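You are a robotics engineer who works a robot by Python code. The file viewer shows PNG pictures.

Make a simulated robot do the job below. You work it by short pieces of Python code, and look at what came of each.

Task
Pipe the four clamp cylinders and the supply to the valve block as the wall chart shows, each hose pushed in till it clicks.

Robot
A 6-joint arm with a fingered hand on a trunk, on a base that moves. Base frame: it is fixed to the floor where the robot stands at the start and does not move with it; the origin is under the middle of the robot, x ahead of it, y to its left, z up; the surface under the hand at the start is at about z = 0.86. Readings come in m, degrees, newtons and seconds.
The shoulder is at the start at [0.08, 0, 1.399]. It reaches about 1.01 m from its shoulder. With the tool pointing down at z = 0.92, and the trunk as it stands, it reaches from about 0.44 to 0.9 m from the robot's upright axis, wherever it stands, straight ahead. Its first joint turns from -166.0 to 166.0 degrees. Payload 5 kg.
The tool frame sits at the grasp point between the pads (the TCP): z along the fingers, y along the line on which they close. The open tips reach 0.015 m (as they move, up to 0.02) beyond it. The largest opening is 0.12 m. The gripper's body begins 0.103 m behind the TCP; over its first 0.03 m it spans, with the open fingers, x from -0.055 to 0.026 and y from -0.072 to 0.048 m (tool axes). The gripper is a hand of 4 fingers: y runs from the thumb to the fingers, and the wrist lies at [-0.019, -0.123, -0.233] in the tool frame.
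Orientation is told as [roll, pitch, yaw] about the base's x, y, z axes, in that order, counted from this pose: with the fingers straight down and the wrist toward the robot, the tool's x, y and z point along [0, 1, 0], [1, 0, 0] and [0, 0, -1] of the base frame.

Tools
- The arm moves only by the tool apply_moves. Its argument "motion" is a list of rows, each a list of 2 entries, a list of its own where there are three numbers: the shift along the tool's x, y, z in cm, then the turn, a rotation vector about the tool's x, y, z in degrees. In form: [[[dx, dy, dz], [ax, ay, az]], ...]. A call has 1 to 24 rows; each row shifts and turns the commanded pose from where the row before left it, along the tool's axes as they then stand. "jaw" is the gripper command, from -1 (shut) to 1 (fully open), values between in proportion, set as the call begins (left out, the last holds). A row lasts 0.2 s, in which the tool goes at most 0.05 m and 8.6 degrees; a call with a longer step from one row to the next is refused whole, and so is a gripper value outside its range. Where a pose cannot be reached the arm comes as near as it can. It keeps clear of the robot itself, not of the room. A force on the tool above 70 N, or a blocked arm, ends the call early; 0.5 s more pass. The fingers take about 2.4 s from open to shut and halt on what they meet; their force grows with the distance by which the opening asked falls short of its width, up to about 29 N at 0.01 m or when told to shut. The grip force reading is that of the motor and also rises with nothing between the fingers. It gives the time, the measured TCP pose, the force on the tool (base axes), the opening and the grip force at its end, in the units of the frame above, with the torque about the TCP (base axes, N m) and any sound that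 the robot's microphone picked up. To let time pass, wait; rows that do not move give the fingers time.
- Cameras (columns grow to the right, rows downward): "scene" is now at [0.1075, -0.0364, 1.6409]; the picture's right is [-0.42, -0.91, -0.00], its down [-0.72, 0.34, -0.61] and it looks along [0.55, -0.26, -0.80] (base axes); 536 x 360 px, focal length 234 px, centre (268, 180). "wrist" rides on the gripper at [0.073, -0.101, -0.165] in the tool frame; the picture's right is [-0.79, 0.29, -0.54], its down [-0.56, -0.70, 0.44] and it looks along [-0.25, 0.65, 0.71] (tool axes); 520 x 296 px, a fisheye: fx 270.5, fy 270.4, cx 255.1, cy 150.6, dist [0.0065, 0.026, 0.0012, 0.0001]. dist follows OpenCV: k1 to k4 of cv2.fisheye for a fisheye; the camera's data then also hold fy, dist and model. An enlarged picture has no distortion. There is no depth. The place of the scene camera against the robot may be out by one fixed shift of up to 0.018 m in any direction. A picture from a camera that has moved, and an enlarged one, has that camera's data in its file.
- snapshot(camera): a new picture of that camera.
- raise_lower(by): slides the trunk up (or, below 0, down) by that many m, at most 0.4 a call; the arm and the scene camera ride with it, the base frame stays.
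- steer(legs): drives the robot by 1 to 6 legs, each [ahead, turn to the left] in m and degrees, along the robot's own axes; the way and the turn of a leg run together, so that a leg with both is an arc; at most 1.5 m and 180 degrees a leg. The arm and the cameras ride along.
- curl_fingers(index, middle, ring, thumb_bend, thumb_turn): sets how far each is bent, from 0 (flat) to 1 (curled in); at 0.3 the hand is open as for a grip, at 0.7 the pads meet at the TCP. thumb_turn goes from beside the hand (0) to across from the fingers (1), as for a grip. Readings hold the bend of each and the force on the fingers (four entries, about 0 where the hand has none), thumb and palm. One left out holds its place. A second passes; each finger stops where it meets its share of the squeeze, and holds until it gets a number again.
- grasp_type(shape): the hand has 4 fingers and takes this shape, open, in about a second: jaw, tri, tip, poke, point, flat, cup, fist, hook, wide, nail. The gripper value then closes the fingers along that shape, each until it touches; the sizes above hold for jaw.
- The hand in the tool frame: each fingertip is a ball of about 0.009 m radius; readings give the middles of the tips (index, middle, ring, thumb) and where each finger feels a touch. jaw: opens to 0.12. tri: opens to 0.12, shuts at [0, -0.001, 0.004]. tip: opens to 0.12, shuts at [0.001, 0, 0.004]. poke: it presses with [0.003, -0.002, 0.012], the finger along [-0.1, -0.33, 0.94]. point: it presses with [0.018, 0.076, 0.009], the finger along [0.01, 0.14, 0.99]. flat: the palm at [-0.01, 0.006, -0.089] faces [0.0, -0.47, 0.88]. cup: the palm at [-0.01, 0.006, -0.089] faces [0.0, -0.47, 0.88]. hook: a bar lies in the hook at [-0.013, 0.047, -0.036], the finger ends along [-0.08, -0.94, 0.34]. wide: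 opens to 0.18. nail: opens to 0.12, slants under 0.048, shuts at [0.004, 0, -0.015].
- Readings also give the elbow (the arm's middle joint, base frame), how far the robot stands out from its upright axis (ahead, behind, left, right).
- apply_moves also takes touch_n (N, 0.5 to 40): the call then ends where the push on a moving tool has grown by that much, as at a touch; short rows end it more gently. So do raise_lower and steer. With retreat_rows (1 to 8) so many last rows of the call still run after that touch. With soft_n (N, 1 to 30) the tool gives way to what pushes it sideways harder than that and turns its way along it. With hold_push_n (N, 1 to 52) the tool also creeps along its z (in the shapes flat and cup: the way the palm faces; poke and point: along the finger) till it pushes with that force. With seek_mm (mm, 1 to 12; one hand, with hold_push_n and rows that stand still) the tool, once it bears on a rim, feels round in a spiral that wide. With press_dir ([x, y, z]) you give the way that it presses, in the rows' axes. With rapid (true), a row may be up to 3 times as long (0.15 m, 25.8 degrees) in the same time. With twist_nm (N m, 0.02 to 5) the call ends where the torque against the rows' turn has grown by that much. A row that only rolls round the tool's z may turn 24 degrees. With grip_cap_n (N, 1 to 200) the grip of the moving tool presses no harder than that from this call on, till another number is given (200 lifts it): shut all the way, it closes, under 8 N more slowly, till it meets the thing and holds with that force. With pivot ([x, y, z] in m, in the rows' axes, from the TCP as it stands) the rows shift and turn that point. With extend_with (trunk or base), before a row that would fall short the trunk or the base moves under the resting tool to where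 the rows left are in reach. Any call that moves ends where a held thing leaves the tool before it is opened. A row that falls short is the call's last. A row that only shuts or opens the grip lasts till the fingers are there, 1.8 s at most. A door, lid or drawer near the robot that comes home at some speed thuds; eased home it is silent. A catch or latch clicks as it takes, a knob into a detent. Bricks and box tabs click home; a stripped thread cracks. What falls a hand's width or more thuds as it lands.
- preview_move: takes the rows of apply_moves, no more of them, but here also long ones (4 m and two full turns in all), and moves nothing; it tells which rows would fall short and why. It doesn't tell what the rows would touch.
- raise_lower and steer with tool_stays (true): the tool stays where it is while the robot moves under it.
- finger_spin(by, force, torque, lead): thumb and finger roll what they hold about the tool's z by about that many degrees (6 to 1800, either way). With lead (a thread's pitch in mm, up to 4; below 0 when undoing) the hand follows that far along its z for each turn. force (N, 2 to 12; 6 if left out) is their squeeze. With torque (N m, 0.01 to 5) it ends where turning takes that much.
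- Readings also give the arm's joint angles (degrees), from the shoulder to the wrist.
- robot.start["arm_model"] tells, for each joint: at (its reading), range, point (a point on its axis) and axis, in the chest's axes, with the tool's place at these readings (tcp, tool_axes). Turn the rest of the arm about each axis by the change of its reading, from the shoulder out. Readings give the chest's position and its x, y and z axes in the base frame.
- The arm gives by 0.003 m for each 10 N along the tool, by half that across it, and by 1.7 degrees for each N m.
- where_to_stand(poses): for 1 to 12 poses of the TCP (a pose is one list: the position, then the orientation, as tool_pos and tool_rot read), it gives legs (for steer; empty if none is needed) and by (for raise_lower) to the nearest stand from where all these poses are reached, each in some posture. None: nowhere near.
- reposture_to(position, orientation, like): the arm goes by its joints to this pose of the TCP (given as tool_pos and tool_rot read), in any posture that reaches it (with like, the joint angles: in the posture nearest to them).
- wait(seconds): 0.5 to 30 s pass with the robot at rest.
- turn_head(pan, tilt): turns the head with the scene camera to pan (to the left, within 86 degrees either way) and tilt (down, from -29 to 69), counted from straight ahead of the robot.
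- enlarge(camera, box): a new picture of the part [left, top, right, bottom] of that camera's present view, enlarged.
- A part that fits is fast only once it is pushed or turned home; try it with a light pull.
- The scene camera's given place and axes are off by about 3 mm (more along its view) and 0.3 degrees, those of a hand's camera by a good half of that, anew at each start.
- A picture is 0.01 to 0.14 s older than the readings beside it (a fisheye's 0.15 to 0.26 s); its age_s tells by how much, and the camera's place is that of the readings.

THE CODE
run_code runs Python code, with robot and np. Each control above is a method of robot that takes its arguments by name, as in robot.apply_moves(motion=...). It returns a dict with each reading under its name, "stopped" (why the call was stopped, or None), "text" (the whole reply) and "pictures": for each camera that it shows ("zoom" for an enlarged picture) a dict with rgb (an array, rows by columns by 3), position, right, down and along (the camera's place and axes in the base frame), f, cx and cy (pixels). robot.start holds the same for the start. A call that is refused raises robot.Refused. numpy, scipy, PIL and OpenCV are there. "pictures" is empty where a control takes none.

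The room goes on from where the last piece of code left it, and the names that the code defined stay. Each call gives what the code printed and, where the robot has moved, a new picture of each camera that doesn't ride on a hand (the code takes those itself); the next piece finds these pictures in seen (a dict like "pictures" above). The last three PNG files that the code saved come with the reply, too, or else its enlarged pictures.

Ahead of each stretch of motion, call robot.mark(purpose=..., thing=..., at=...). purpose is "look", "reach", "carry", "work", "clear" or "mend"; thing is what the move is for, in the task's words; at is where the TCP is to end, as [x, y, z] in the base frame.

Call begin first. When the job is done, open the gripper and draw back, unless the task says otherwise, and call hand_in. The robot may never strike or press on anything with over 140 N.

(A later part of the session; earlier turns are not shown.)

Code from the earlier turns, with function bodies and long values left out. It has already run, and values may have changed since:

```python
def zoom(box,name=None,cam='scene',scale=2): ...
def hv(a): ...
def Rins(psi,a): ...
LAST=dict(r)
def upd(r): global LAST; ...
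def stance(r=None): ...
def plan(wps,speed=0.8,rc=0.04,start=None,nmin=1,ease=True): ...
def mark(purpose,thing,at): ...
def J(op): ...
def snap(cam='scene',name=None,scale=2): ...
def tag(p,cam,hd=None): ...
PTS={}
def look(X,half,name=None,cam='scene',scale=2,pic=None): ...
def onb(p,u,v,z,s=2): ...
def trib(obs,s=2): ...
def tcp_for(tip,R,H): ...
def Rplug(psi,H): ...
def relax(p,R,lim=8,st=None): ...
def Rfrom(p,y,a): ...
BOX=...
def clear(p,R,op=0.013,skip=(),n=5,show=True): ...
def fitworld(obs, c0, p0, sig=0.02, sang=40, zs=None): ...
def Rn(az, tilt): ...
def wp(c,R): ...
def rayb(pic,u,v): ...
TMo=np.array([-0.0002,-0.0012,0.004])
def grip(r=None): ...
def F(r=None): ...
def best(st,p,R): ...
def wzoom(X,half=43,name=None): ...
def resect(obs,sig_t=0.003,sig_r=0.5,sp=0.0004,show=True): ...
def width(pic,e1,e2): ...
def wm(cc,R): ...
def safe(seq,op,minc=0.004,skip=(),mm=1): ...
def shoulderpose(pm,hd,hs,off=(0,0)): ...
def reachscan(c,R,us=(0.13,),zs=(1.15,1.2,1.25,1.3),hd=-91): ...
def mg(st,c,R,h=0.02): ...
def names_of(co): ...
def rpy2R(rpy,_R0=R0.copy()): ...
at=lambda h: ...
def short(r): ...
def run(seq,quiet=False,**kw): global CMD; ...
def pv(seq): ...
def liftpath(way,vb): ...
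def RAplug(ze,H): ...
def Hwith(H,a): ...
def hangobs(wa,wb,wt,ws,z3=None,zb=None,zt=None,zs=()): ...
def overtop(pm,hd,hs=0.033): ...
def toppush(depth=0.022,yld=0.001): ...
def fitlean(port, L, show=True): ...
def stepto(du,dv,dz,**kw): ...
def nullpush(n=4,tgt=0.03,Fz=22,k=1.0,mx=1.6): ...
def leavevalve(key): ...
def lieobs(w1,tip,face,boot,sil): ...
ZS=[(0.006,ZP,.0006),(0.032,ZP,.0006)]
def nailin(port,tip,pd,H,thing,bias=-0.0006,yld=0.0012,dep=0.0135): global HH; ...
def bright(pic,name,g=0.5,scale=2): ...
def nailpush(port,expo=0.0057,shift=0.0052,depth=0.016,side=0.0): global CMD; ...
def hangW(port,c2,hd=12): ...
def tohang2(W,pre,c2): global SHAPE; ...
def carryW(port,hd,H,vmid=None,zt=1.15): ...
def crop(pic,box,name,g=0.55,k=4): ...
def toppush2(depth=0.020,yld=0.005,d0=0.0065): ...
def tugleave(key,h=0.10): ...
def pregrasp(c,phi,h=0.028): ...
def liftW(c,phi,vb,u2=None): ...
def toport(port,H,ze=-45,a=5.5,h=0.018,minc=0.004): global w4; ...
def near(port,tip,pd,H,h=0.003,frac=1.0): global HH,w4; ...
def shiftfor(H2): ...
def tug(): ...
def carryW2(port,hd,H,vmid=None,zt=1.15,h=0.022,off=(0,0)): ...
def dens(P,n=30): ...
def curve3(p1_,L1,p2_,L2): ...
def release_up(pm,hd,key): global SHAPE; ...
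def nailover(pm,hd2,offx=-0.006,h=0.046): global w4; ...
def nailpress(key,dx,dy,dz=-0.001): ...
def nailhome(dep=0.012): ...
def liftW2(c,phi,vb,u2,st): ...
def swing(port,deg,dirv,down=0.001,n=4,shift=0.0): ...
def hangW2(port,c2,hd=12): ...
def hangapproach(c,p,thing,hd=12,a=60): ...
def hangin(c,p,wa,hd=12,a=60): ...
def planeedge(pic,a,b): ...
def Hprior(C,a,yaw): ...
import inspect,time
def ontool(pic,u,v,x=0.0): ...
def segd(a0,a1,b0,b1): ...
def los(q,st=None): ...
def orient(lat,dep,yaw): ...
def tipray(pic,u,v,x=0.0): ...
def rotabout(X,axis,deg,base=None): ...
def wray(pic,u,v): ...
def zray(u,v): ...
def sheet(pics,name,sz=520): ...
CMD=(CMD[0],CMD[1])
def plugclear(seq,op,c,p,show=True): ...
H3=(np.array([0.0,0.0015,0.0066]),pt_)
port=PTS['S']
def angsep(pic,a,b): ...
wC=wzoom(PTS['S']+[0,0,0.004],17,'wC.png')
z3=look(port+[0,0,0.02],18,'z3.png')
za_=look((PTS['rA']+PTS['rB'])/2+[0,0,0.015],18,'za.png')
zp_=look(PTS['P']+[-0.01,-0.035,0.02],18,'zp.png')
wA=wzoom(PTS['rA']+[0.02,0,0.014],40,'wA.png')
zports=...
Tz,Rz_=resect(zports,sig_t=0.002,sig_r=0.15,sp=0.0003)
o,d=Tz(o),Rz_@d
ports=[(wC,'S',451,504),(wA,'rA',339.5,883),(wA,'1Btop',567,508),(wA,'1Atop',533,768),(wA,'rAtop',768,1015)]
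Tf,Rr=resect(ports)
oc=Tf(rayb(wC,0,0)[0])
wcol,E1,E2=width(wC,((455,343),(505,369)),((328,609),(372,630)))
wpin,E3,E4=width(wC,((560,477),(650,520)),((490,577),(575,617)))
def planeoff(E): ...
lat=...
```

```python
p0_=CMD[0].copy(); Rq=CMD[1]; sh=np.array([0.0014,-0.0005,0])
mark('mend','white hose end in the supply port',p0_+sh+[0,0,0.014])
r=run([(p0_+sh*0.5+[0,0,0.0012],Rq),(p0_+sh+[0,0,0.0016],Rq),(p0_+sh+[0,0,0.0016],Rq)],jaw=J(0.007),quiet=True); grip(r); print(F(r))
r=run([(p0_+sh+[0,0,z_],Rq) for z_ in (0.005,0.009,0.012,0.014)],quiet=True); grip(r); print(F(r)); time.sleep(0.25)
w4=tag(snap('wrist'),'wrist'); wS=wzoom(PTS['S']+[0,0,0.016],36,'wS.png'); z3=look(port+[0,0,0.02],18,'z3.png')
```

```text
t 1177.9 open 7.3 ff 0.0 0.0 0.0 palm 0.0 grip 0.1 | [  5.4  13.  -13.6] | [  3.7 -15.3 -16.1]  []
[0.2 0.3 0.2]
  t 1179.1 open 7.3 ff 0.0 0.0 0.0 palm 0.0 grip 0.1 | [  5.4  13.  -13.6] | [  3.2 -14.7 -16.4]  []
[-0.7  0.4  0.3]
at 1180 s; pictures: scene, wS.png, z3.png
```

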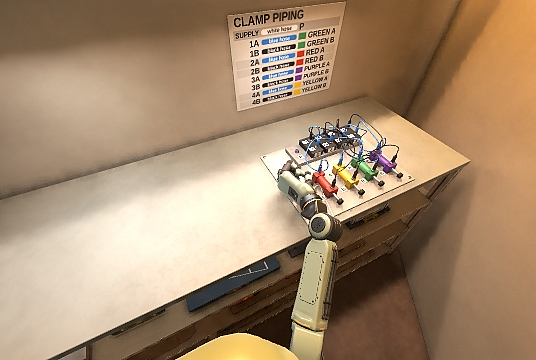

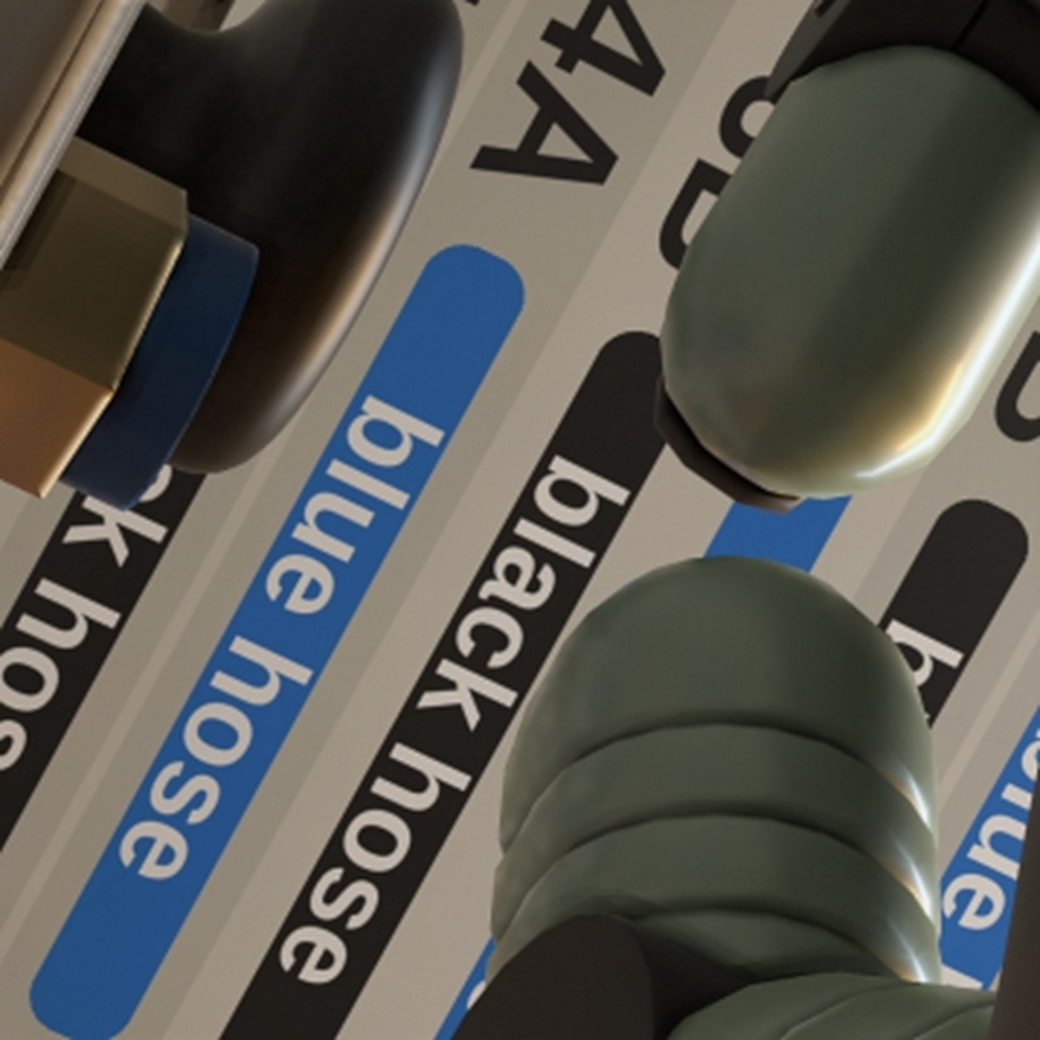

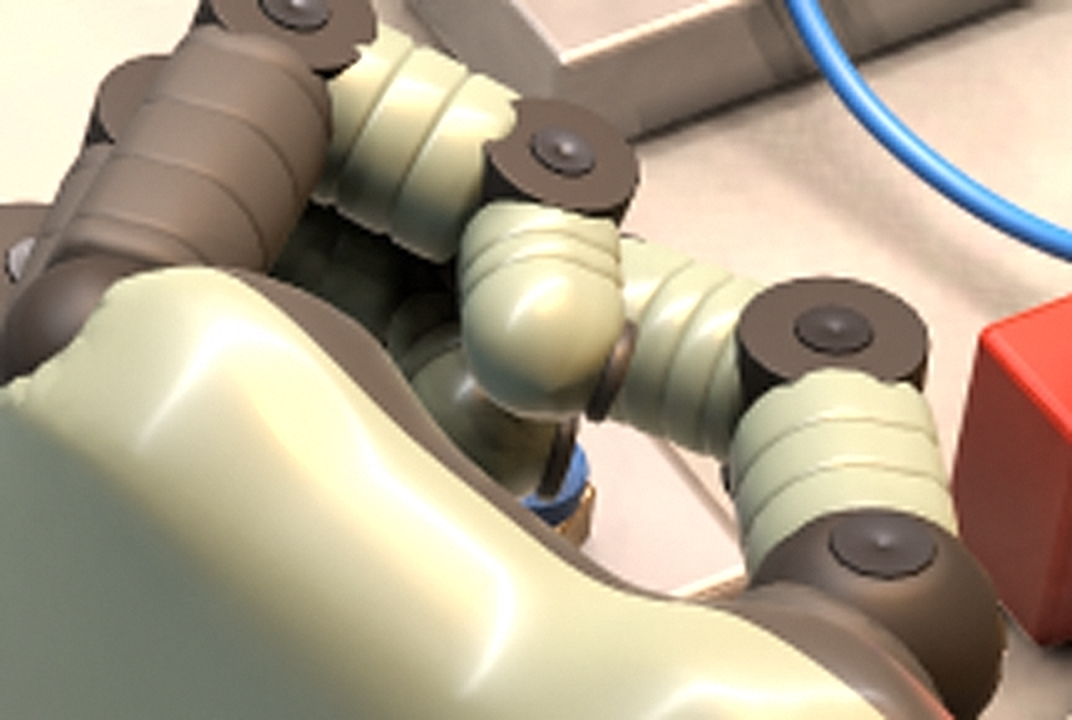

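```python
r=upd(robot.wait(seconds=0.5)); print([l for l in r['text'].split('\n') if 'heard' in l])
s1=tag(snap('scene','s1.png'),'scene'); w4=tag(snap('wrist','w4.png'),'wrist'); z5=look([0.45,-0.55,0.3],90,'z5.png',pic=s1)
```

```text
[]
at 1184 s; pictures: scene, s1.png, w4.png, z5.png
```

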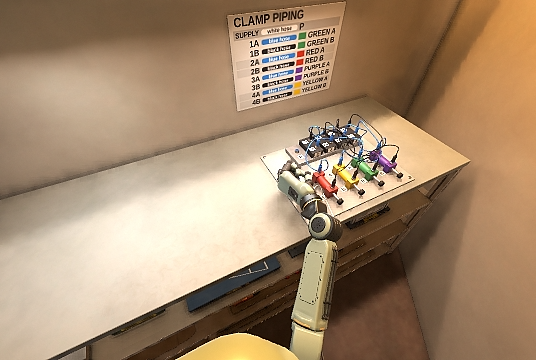

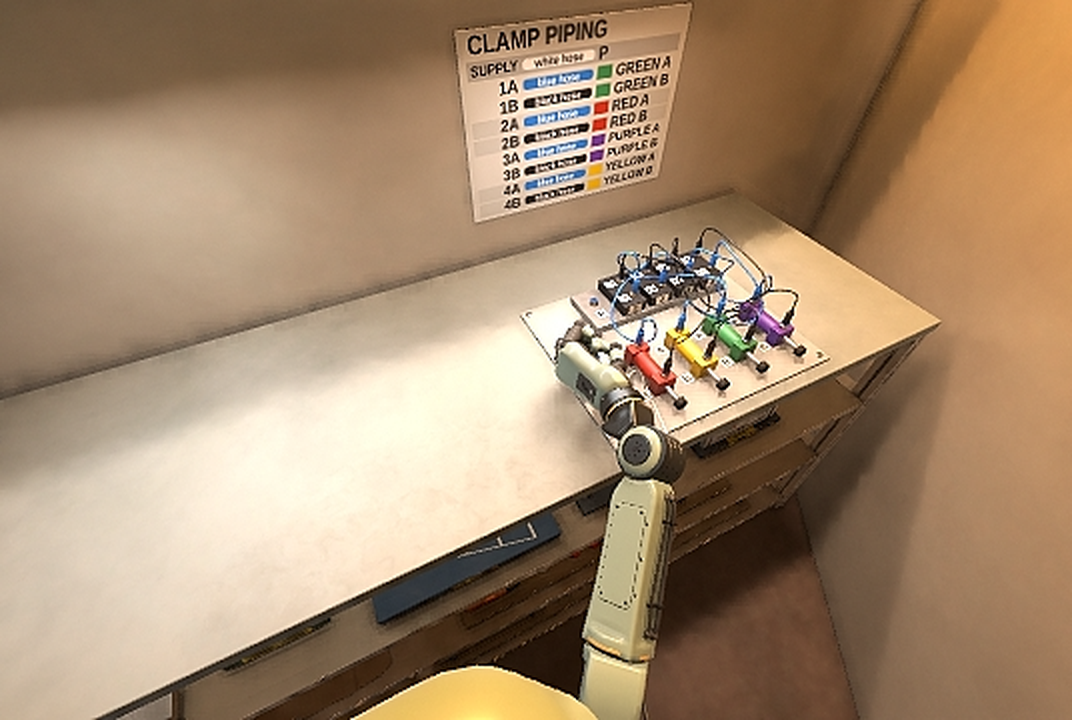

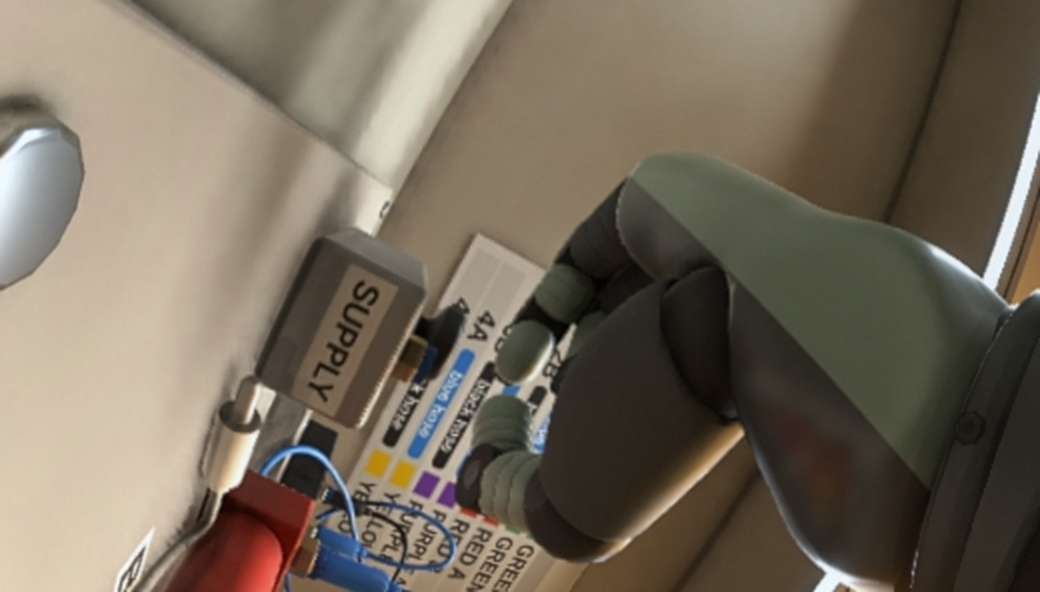

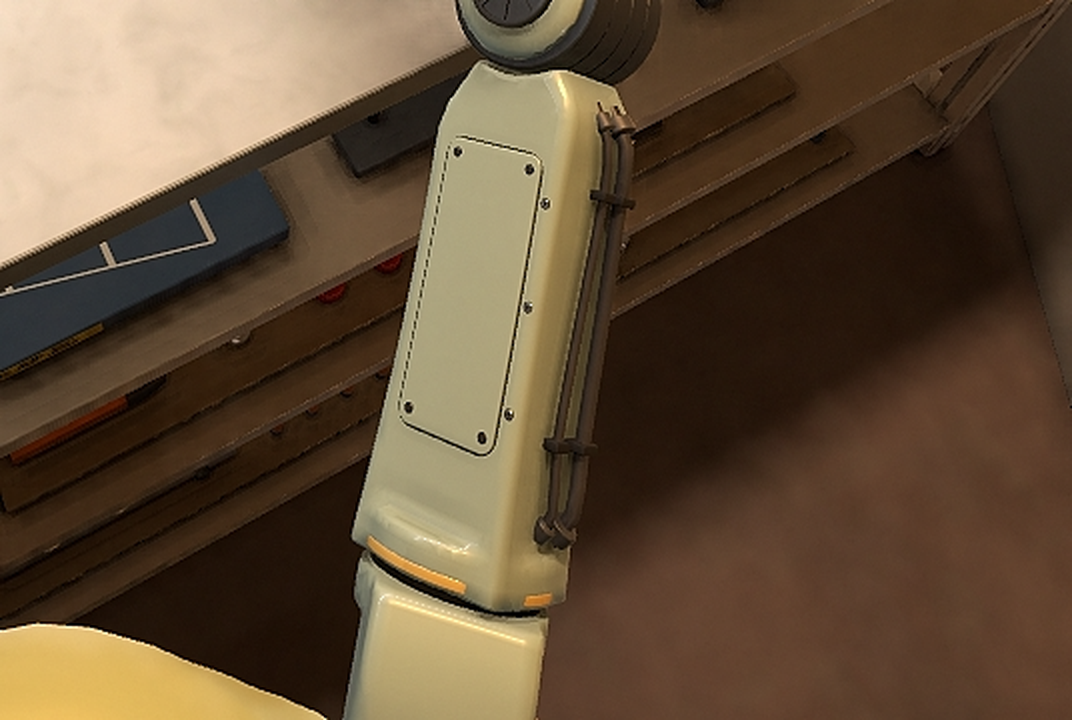

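```python
wa=tag(zoom([75,175,165,265],'wa.png',cam='wrist'),'wrist'); z5=look([0.58,-0.52,0.87],30,'z5.png')
print(onb(w4,248,380,0.875),onb(w4,218,490,0.875),onb(w4,150,590,0.871)); print(LAST['time_s'])
```

```text
[ 0.6067 -0.4801  0.875 ] [ 0.6271 -0.5237  0.875 ] [ 0.5984 -0.5413  0.871 ]
1182.7
at 1186 s; pictures: wa.png, z5.png
```

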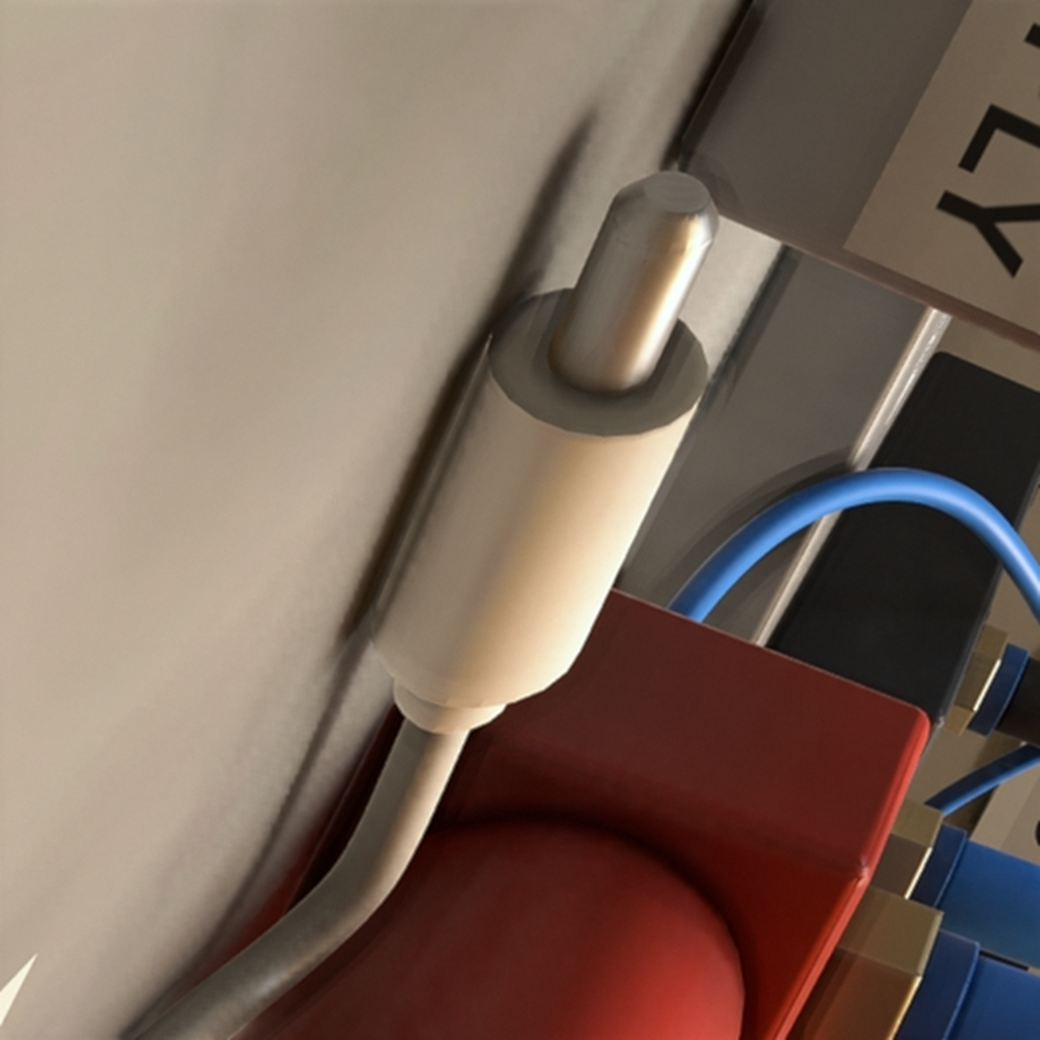

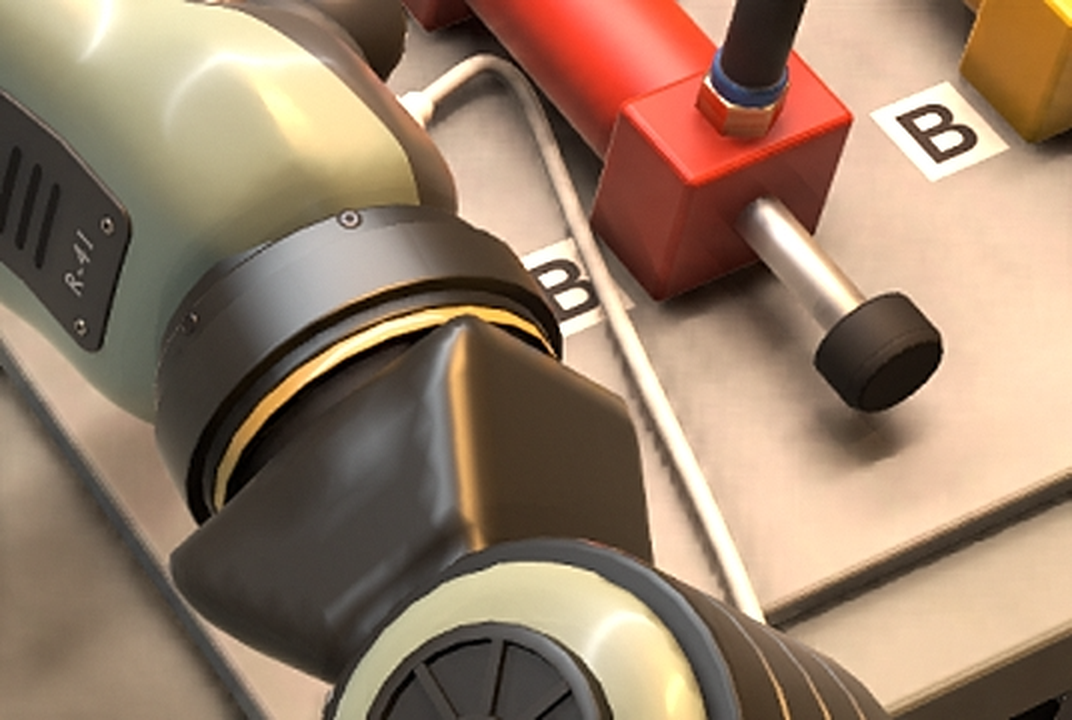

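```python
ZPL=BOX['plate'][5]; print(ZPL,ZS)
obs=[(wa,'pt',675,192,0.0465),(wa,'pt',599,362,0.032),(wa,'sil',470,405,0.0061),(wa,'sil',400,565,0.0061),(wa,'sil',670,470,0.0061),(wa,'sil',625,568,0.0061),(z5,'pt',428,103,0.0)]
c,p=fitworld(obs,np.array([0.62,-0.505,0.875]),hv(105),0.02,30,zs=[(0.008,ZPL+0.0061,0.001),(0.03,ZPL+0.0061,0.001)])
phi=np.degrees(np.arctan2(p[1],p[0]))
for tl in (-18,-10,-3):
  for dphi in (0,):
    for dy in (0,-0.006):
      Rg=Rn(phi+dphi,tl); tg=wp(c+p*(0.0145-0.018)+[0,0,0.004]+Rg[:,1]*dy,Rg); print(tl,dy,best(stance(),*tg)); clear(*tg,0.018,skip=[('*','plate'),('*','table')])
```

```text
0.8690588852108438 [(0.006, 0.8665, 0.0006), (0.032, 0.8665, 0.0006)]
C [ 0.638  -0.5176  0.8743] p [-0.2787  0.9603 -0.0123] az 106.2 el -0.7 sd mm [1.1 0.9 0.5] deg [1.7 0.5] maxres 1.8
-18 0 (12, array([ -40.,   45.,   62.,   42., -103.,  -49.]))
  clear: ['palm-rAplug -14', 'curled-rAblk -13', 'curled-rbarrel -13', 'curled-rAplug -11', 'thumb-rBblk -10']
-18 -0.006 (12, array([ -39.,   45.,   63.,   42., -103.,  -49.]))
  clear: ['curled-rAplug -13', 'curled-rAblk -13', 'curled-rbarrel -13', 'thumb-rBplug -12', 'palm-rAplug -12']
-10 0 (14, array([ -41.,   42.,   72.,   38., -101.,  -51.]))
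  clear: ['palm-rAplug -15', 'curled-rAblk -13', 'curled-rbarrel -13', 'curled-rAplug -9', 'thumb-rBblk -7']
-10 -0.006 (13, array([ -40.,   41.,   72.,   38., -102.,  -51.]))
  clear: ['palm-rAplug -15', 'curled-rAplug -13', 'curled-rAblk -13', 'curled-rbarrel -13', 'thumb-rBblk -9']
-3 0 (15, array([ -42.,   38.,   79.,   35., -100.,  -52.]))
  clear: ['curled-rAblk -13', 'palm-rAplug -9', 'curled-rbarrel -8', 'index-supply -6', 'curled-rAplug -5']
-3 -0.006 (15, array([ -41.,   38.,   79.,   35., -100.,  -53.]))
  clear: ['curled-rAblk -13', 'curled-rbarrel -10', 'palm-rAplug -8', 'curled-rAplug -8', 'thumb-rBblk -6']
at 1186 s; pictures: none, as the robot has not moved
```

```python
wb=tag(zoom([75,175,165,265],cam='wrist'),'wrist')
import cv2
g=lambda p_: p_['rgb'][70:380,160:380].astype(np.float32).mean(2)
print('shift px',cv2.phaseCorrelate(g(wa),g(wb)))
c2=np.array([0.485,-0.54,0.62]); pre,W=hangW2(port,c2); print([np.round(w[0],3) for w in W])
p0_=CMD[0].copy(); zh=CMD[1][:,2]*[1,1,0]; zh/=np.linalg.norm(zh)
W=[(p0_-zh*0.02+[0,0,0.035],CMD[1]),(np.array([0.53,-0.49,1.03]),W[1][1]),(np.array([0.41,-0.58,0.93]),W[2][1]),(np.array([0.39,-0.60,0.78]),Rins(12,60))]
seq=plan(W,speed=0.8,rc=0.04); safe(seq,0.008,minc=0.004); pv(seq); print(stance())
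```

```text
shift px ((0.45423254938015134, -0.008516457562166124), 0.9962575228479174)
[array([ 0.659, -0.45 ,  0.971]), array([ 0.51 , -0.466,  0.995]), array([ 0.41 , -0.531,  0.9  ]), array([ 0.4 , -0.55,  0.65])]
{'n': 24, 'margin': 6.3, 'err': 0.0, 'step': 9.7, 'elbowz': 1.001, 'wristz': 1.099, 'wall': 0.507, 'q': array([-15.4,   3.1, 111.6,  22.4, -73.9,  15.2])}
  min clearance 25 mm cam-table at row 0 of 24
every row is in reach
(np.float64(0.13360430644606047), np.float64(-0.05550846150873909), np.float64(-90.2418610387322), np.float64(1.2697))
at 1188 s; pictures: scene, 2070_zoom.png
```

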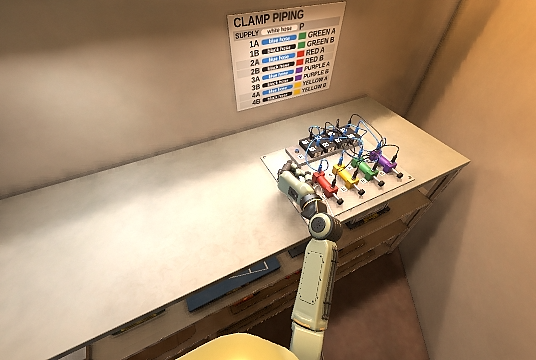

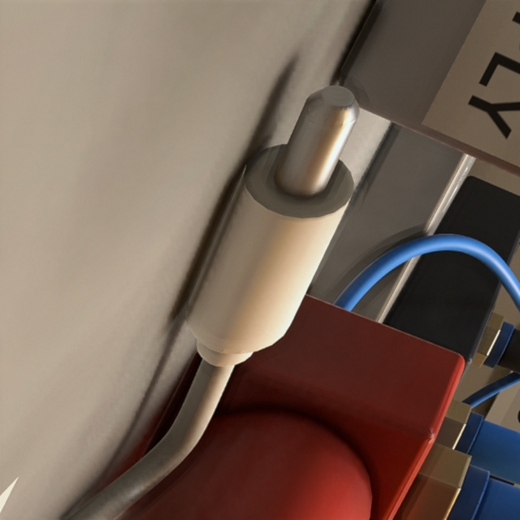

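```python
mark('mend','hanging end of the white hose',c2)
r=run(seq); time.sleep(0.4)
z5=look([0.53,-0.53,0.72],60,'z5.png'); w4=tag(snap('wrist','w4.png'),'wrist')
```

```text
t 1192.9 p [ 0.3888 -0.5985  0.7803] F [-0.2  0.8 -0.2] grip 0.1 q [-15.2   3.  111.8  22.7 -74.   14.9] stop: None []
  err mm [-1.2  1.5  0.3] deg 0.39
at 1193 s; pictures: scene, z5.png, w4.png
```

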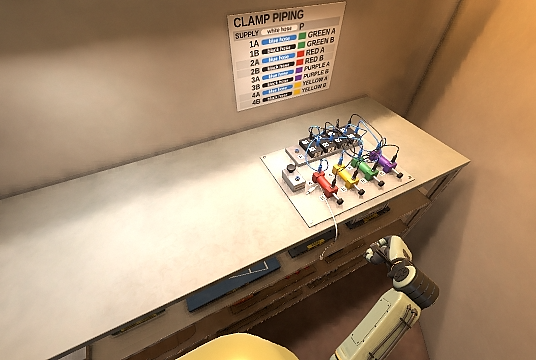

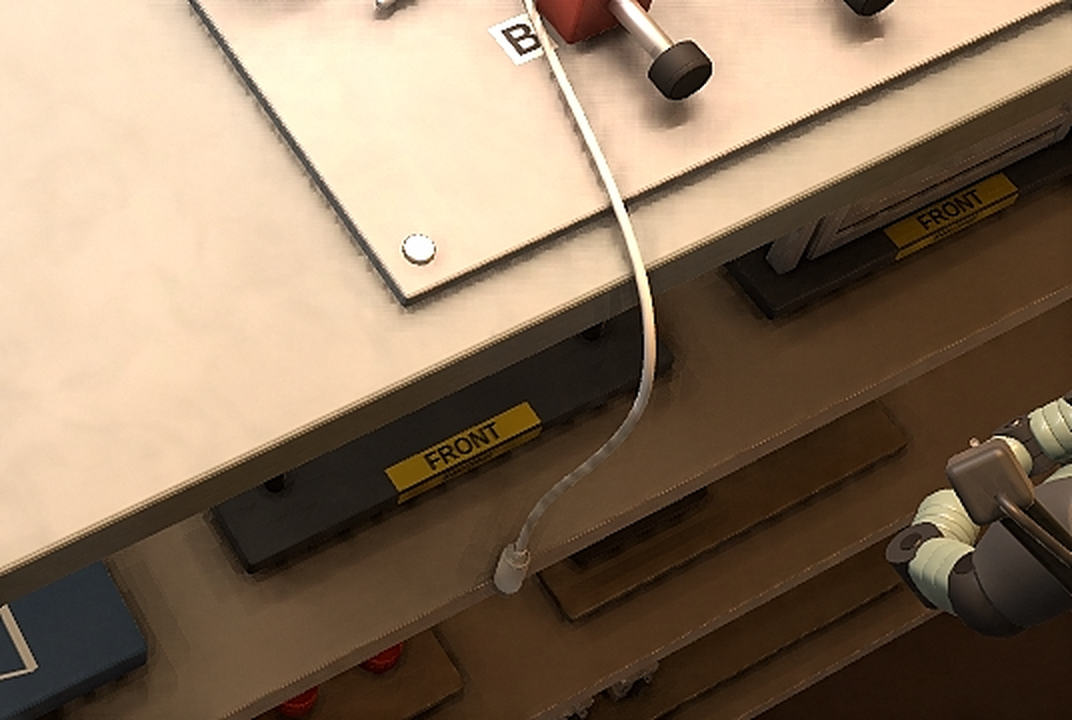

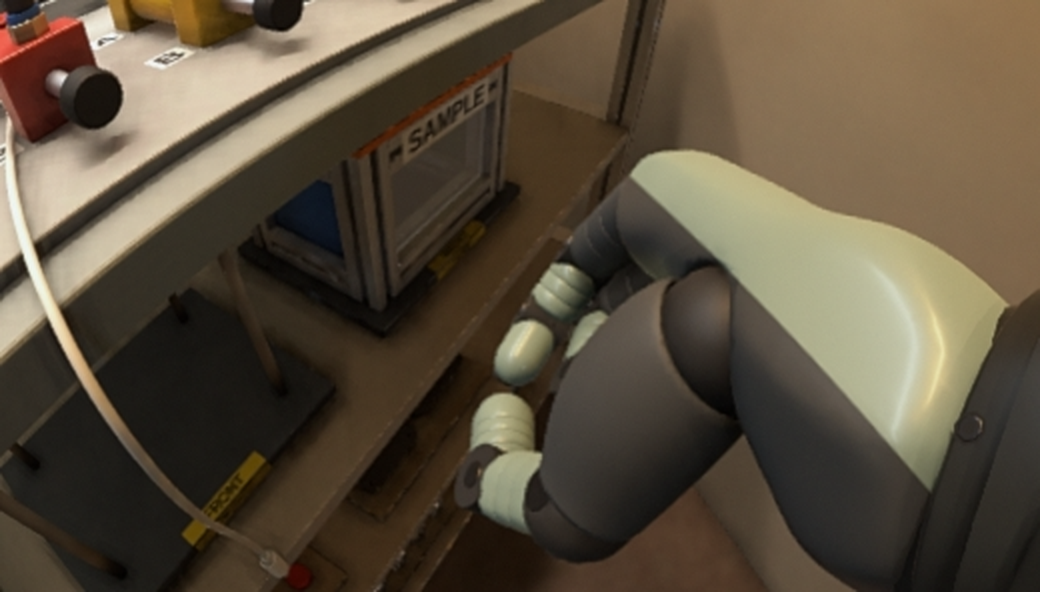

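```python
X,e=trib([(w4,270,560),(z5,515,555)]); print(X,e)
wa=wzoom(X,26,'wa.png'); crop(wa,[0,0,1040,1040],'wa.png',0.5,1); z3=look(X,16,'z3.png'); crop(z3,[0,0,1072,720],'z3.png',0.5,1)
```

```text
[ 0.4906 -0.5076  0.6291] [0.0004 0.0004]
at 1193 s; pictures: wa.png, z3.png
```

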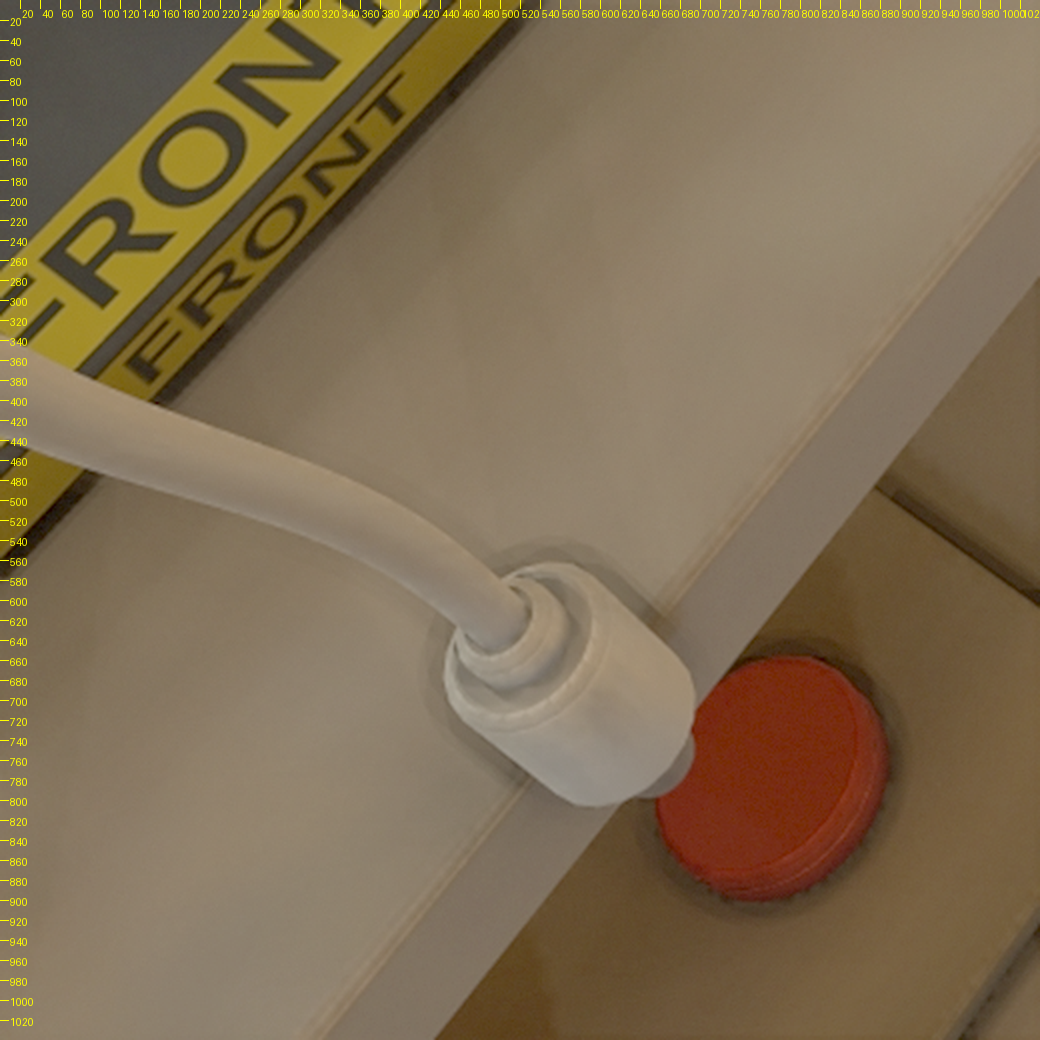

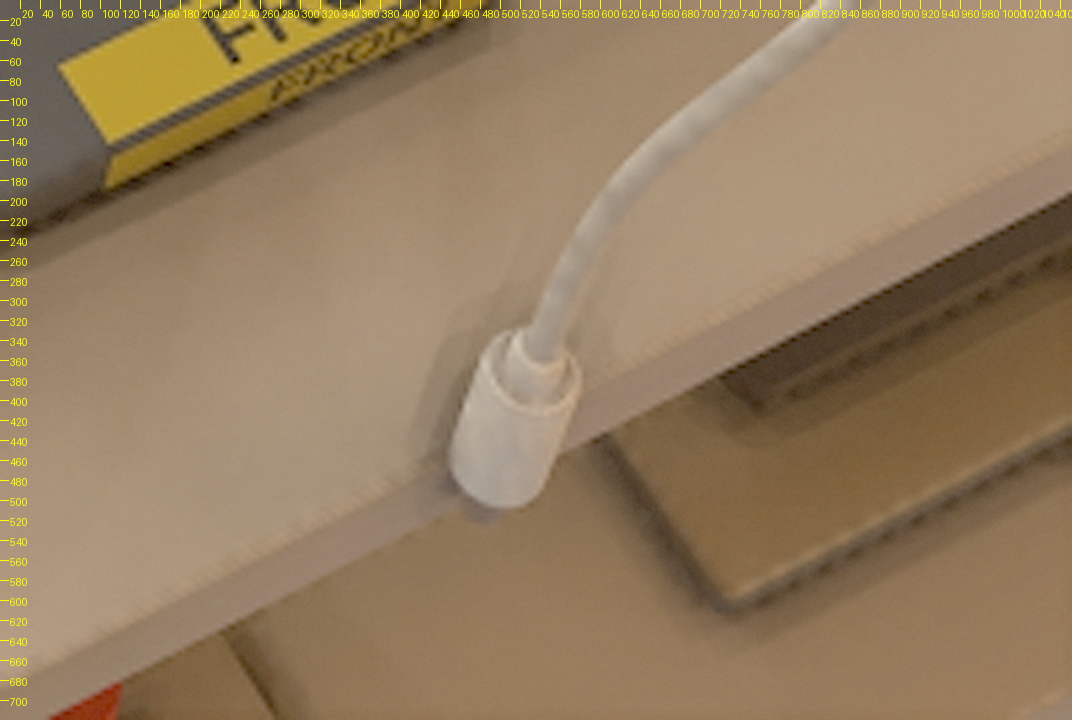

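```python
obs0=[(wa,'pt',499,619,0.0),(wa,'pt',658,760,0.0465),(wa,'sil',625,605,0.0061),(wa,'sil',675,655,0.0061),(wa,'sil',490,742,0.0061),(wa,'sil',550,787,0.0061),(z3,'pt',541,348,0.0),(z3,'pt',487,506,0.0465),(z3,'sil',465,412,0.0061),(z3,'sil',562,440,0.0061)]
c,p=fitworld(obs0,np.array([0.489,-0.508,0.614]),[0,0,-1.])
print('boot',c-p*0.018,'tip',c+p*0.0285)
# shelf edge line from both cameras
def linefrom(p1_,A1,B1,p2_,A2,B2):
    ns=[];ds=[]
    for pic,a_,b_ in ((p1_,A1,B1),(p2_,A2,B2)):
        o,d1=rayb(pic,*a_); d2=rayb(pic,*b_)[1]; n=np.cross(d1,d2); n/=np.linalg.norm(n); ns.append(n); ds.append(n@o)
    return np.linalg.solve(np.array(ns+[[0,1,0]]),np.array(ds+[c[1]]))
print('edge',linefrom(wa,(320,1030),(1035,155),z3,(5,675),(1060,145)))
for hd_ in (5,20):
  for a in (60,66):
    for up in (0.002,0.005):
      Rg=Rfrom(p,hv(hd_-90),a); print(hd_,a,up,best(stance(),*wm(c-up*p,Rg))); clear(*wm(c-up*p,Rg),op=0.028,n=3); clear(*wm(c-up*p,Rg),op=0.006,n=3)
```

```text
C [ 0.4898 -0.5074  0.6216] p [ 0.0105  0.0036 -0.9999] az 18.9 el -89.4 sd mm [1.1 0.8 2.5] deg [0.3 0.4] maxres 1.4
boot [ 0.4897 -0.5075  0.6396] tip [ 0.4901 -0.5073  0.5931]
edge [ 0.4864 -0.5074  0.6261]
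5 60 0.002 (52, array([-39.,  -6.,  95.,   1., -43.,  44.]))
  clear: ['cam-table 20', 'itip-rack 30', 'ttip-rack 30']
  clear: ['cam-table 20', 'ttip-rack 30', 'itip-rack 30']
5 60 0.005 (51, array([-39.,  -6.,  96.,   1., -43.,  44.]))
  clear: ['cam-table 19', 'itip-rack 33', 'ttip-rack 33']
  clear: ['cam-table 19', 'ttip-rack 33', 'itip-rack 33']
5 66 0.002 (51, array([-42.,  -4.,  96.,  -7., -49.,  47.]))
  clear: ['cam-table 0', 'itip-rack 30', 'ttip-rack 30']
  clear: ['cam-table 0', 'ttip-rack 30', 'itip-rack 30']
5 66 0.005 (51, array([-42.,  -4.,  96.,  -7., -49.,  47.]))
  clear: ['cam-table -0', 'cam-plate 31', 'itip-rack 33']
  clear: ['cam-table -0', 'cam-plate 31', 'ttip-rack 33']
20 60 0.002 (55, array([-32.,  -3.,  92.,  22., -47.,  13.]))
  clear: ['itip-rack 29', 'ttip-rack 32', 'index-rack 35']
  clear: ['itip-rack 29', 'ttip-rack 31', 'index-rack 35']
20 60 0.005 (54, array([-32.,  -3.,  93.,  22., -48.,  13.]))
  clear: ['itip-rack 32', 'ttip-rack 35', 'index-rack 38']
  clear: ['itip-rack 32', 'ttip-rack 34', 'index-rack 38']
20 66 0.002 (53, array([-35.,  -3.,  94.,  13., -50.,  18.]))
  clear: ['cam-table 26', 'itip-rack 29', 'ttip-rack 32']
  clear: ['cam-table 26', 'itip-rack 29', 'ttip-rack 31']
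20 66 0.005 (53, array([-35.,  -3.,  94.,  13., -50.,  19.]))
  clear: ['cam-table 25', 'itip-rack 32', 'ttip-rack 35']
  clear: ['cam-table 25', 'itip-rack 32', 'ttip-rack 34']
at 1193 s; pictures: none, as the robot has not moved
```

```python
for z_ in (0.60,0.605,0.61,0.615): print(z_,np.round(onb(wa,680,590,z_),4),np.round(onb(z3,600,378,z_),4))
SHAPE='tri'
for hd_ in (15,25):
  for a in (62,68):
    for up in (0.002,):
      Rg=Rfrom(p,hv(hd_-90),a); print(hd_,a,up,best(stance(),*wm(c-up*p,Rg))); clear(*wm(c-up*p,Rg),op=0.028,n=4); clear(*wm(c-up*p,Rg),op=0.006,n=3)
SHAPE='nail'
curve3(z5,[(530,525),(560,487),(600,455),(635,415),(650,360),(645,290)],w4,[(265,555),(200,515),(150,465),(100,400),(55,315),(25,245)])
```

```text
0.6 [ 0.4972 -0.5176  0.6   ] [ 0.494  -0.5279  0.6   ]
0.605 [ 0.4951 -0.5174  0.605 ] [ 0.4925 -0.5257  0.605 ]
0.61 [ 0.493  -0.5172  0.61  ] [ 0.491  -0.5236  0.61  ]
0.615 [ 0.4909 -0.517   0.615 ] [ 0.4895 -0.5214  0.615 ]
15 62 0.002 (53, array([-35.,  -4.,  94.,  13., -46.,  24.]))
  clear: ['mtip-rack 3', 'ttip-rack 10', 'itip-rack 12', 'middle-rack 24']
  clear: ['mtip-rack 5', 'ttip-rack 9', 'itip-rack 12']
15 68 0.002 (52, array([-38.,  -3.,  95.,   4., -50.,  29.]))
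  clear: ['mtip-rack 5', 'ttip-rack 10', 'itip-rack 11', 'cam-table 12']
  clear: ['mtip-rack 7', 'ttip-rack 9', 'itip-rack 11']
25 62 0.002 (56, array([-31.,  -2.,  91.,  25., -50.,   6.]))
  clear: ['mtip-rack 1', 'itip-rack 12', 'ttip-rack 12', 'middle-rack 21']
  clear: ['mtip-rack 3', 'ttip-rack 10', 'itip-rack 12']
25 68 0.002 (54, array([-34.,  -1.,  93.,  16., -52.,  11.]))
  clear: ['mtip-rack 2', 'itip-rack 11', 'ttip-rack 13', 'middle-rack 23']
  clear: ['mtip-rack 5', 'ttip-rack 10', 'itip-rack 11']
(530, 525) [array([-191.,  -32., -261.])]
(560, 487) [array([-201.,  -27., -203.])]
(600, 455) [array([-214.,  -25., -151.])]
(635, 415) [array([-221.,  -26., -109.])]
(650, 360) [array([-216.,  -28.,  -77.])]
(645, 290) [array([-200.,  -34.,  -58.])]
at 1193 s; pictures: none, as the robot has not moved
```

```python
SHAPE='tri'
def wrs(cc,hd_,a,st,lim=8):
    R=Rins(hd_,a); R2=relax(np.array(cc)-R@TMo,R,lim,st)[1]; return wm(cc,R2)
for vb in (-0.055,0.04):
    st=(0.134,vb,-90.2,1.27); g0=wm(c-0.003*p,Rfrom(p,hv(12-90),64)); q0=best(st,*g0)[1]; print('vb',vb,best(st,*g0))
    for hd_ in (85,100,115):
        Rq=Rplug(hd_,H3); t=tcp_for(PTS['S']+[0,0,-0.007],Rq,H3); b=best(st,t,Rq); print('  S',hd_,b); 
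        if vb<0: clear(t,Rq,0.024,n=3)
    for cc,hd_ in (([0.41,-0.55,0.80],18),([0.44,-0.54,1.05],35),([0.56,-0.51,1.22],50),([0.60,-0.50,1.32],50),([0.48,-0.53,1.33],45),([0.37,-0.60,1.29],40),([0.36,-0.61,1.12],45),([0.50,-0.52,1.08],75)):
        try: w=wrs(cc,hd_,70,st); print('  ',cc,best(st,*w),np.round(w[1][:,2],2))
        except Exception as ex: print('  ',cc,ex)
SHAPE='nail'
```

```text
vb -0.055 (52, array([-37.,  -4.,  95.,   6., -47.,  32.]))
  S 85 (13, array([ -45.,   40.,   90.,   34., -102.,  -20.]))
  clear: ['itip-knob 9', 'mtip-knob 10', 'mtip-Sfit 16']
  S 100 (9, array([ -45.,   45.,   80.,   40., -106.,  -33.]))
  clear: ['mtip-knob 6', 'itip-knob 13', 'mtip-Sfit 16']
  S 115 (5, array([ -45.,   50.,   68.,   44., -110.,  -47.]))
  clear: ['mtip-knob 4', 'mtip-Sfit 16', 'itip-knob 18']
   [0.41, -0.55, 0.8] (26, array([-24.,   2., 121.,  12., -83.,  15.])) [ 0.33  0.11 -0.94]
   [0.44, -0.54, 1.05] (8, array([ -20.,   23.,  138.,   30., -107.,   17.])) [ 0.48  0.02 -0.88]
   [0.56, -0.51, 1.22] (8, array([ -30.,   45.,  129.,   41., -107.,   25.])) [ 0.62  0.11 -0.78]
   [0.6, -0.5, 1.32] (8, array([ -34.,   57.,  123.,   40., -107.,   31.])) [ 0.68  0.12 -0.73]
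   [0.48, -0.53, 1.33] (8, array([ -15.,   57.,  127.,   59., -107.,   37.])) [ 0.71  0.13 -0.69]
   [0.37, -0.6, 1.29] (8, array([  -0.,   53.,  125.,   64., -107.,   30.])) [ 0.68  0.02 -0.73]
   [0.36, -0.61, 1.12] (8, array([  -3.,   34.,  128.,   53., -107.,   10.])) [ 0.54  0.01 -0.84]
   [0.5, -0.52, 1.08] (8, array([ -21.,   33.,  121.,   56., -107.,   -1.])) [ 0.43  0.21 -0.88]
vb 0.04 (65, array([-30.,   7.,  82.,  13., -46.,  21.]))
  S 85 (18, array([-39.,  49.,  71.,  36., -97., -30.]))
  S 100 (15, array([ -39.,   56.,   57.,   40., -100.,  -45.]))
  S 115 (14, array([ -40.,   65.,   37.,   42., -101.,  -62.]))
   [0.41, -0.55, 0.8] (34, array([-19.,  14., 106.,  16., -81.,  10.])) [ 0.33  0.11 -0.94]
   [0.44, -0.54, 1.05] (8, array([ -18.,   34.,  119.,   30., -107.,   11.])) [ 0.39  0.08 -0.92]
   [0.56, -0.51, 1.22] (8, array([ -27.,   53.,  111.,   38., -107.,   17.])) [ 0.51  0.09 -0.86]
   [0.6, -0.5, 1.32] (8, array([ -31.,   65.,  105.,   36., -107.,   21.])) [ 0.56  0.08 -0.82]
   [0.48, -0.53, 1.33] (8, array([ -15.,   62.,  114.,   49., -107.,   25.])) [ 0.64  0.03 -0.77]
   [0.37, -0.6, 1.29] (8, array([  -3.,   60.,  110.,   51., -107.,   18.])) [ 0.58 -0.05 -0.81]
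   [0.36, -0.61, 1.12] (8, array([  -4.,   45.,  108.,   45., -107.,    2.])) [ 0.43  0.04 -0.9 ]
   [0.5, -0.52, 1.08] (8, array([ -19.,   43.,  103.,   52., -107.,  -11.])) [ 0.35  0.19 -0.92]
at 1193 s; pictures: none, as the robot has not moved
```

```python
upd(robot.grasp_type(shape='tri')); SHAPE='tri'
hg_,ag_=12,64
Rg=Rfrom(p,hv(hg_-90),ag_); cg=c-0.003*p
seq=plan([wm(cg-hv(hg_)*0.07+[0,0,0.035],Rg),wm(cg-hv(hg_)*0.026+[0,0,0.003],Rg)],speed=0.55,rc=0.02); safe(seq,0.04,minc=0.004); pv(seq)
mark('mend','hanging end of the white hose',cg)
r=run(seq+[seq[-1]],jaw=J(0.03)); grip(r); time.sleep(0.4)
wa1=wa; wa=tag(zoom([175,130,315,270],'wa.png',cam='wrist'),'wrist'); z3=look(c,18,'z3.png'); 
crop(wa,[0,0,1040,1040],'wa.png',0.55,1); crop(z3,[0,0,1072,720],'z3.png',0.55,1)
```

```text
{'n': 9, 'margin': 35.3, 'err': 0.0, 'step': 3.9, 'elbowz': 9.0, 'wristz': 0.965, 'wall': 0.513, 'q': array([-33.3,  -5.6,  97.2,   9.2, -47.9,  26.7])}
  min clearance 19 mm itip-rack at row 8 of 9
every row is in reach
t 1196.1 p [ 0.4625 -0.5142  0.6311] F [-0.7  0.2 -0.2] grip 0.0 q [-33.2  -5.6  97.3   9.4 -48.2  26.1] stop: None []
  err mm [-0.5  0.1 -0.1] deg 0.36
  t 1196.1 open 29.9 ff 0.0 0.1 0.0 palm 0.0 grip 0.0 | [11.8 23.8  4.5] | [-10.8  23.9   5.1] | [ -0.8 -24.9   3.4]  []
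at 1196 s; pictures: scene, wa.png, z3.png
```

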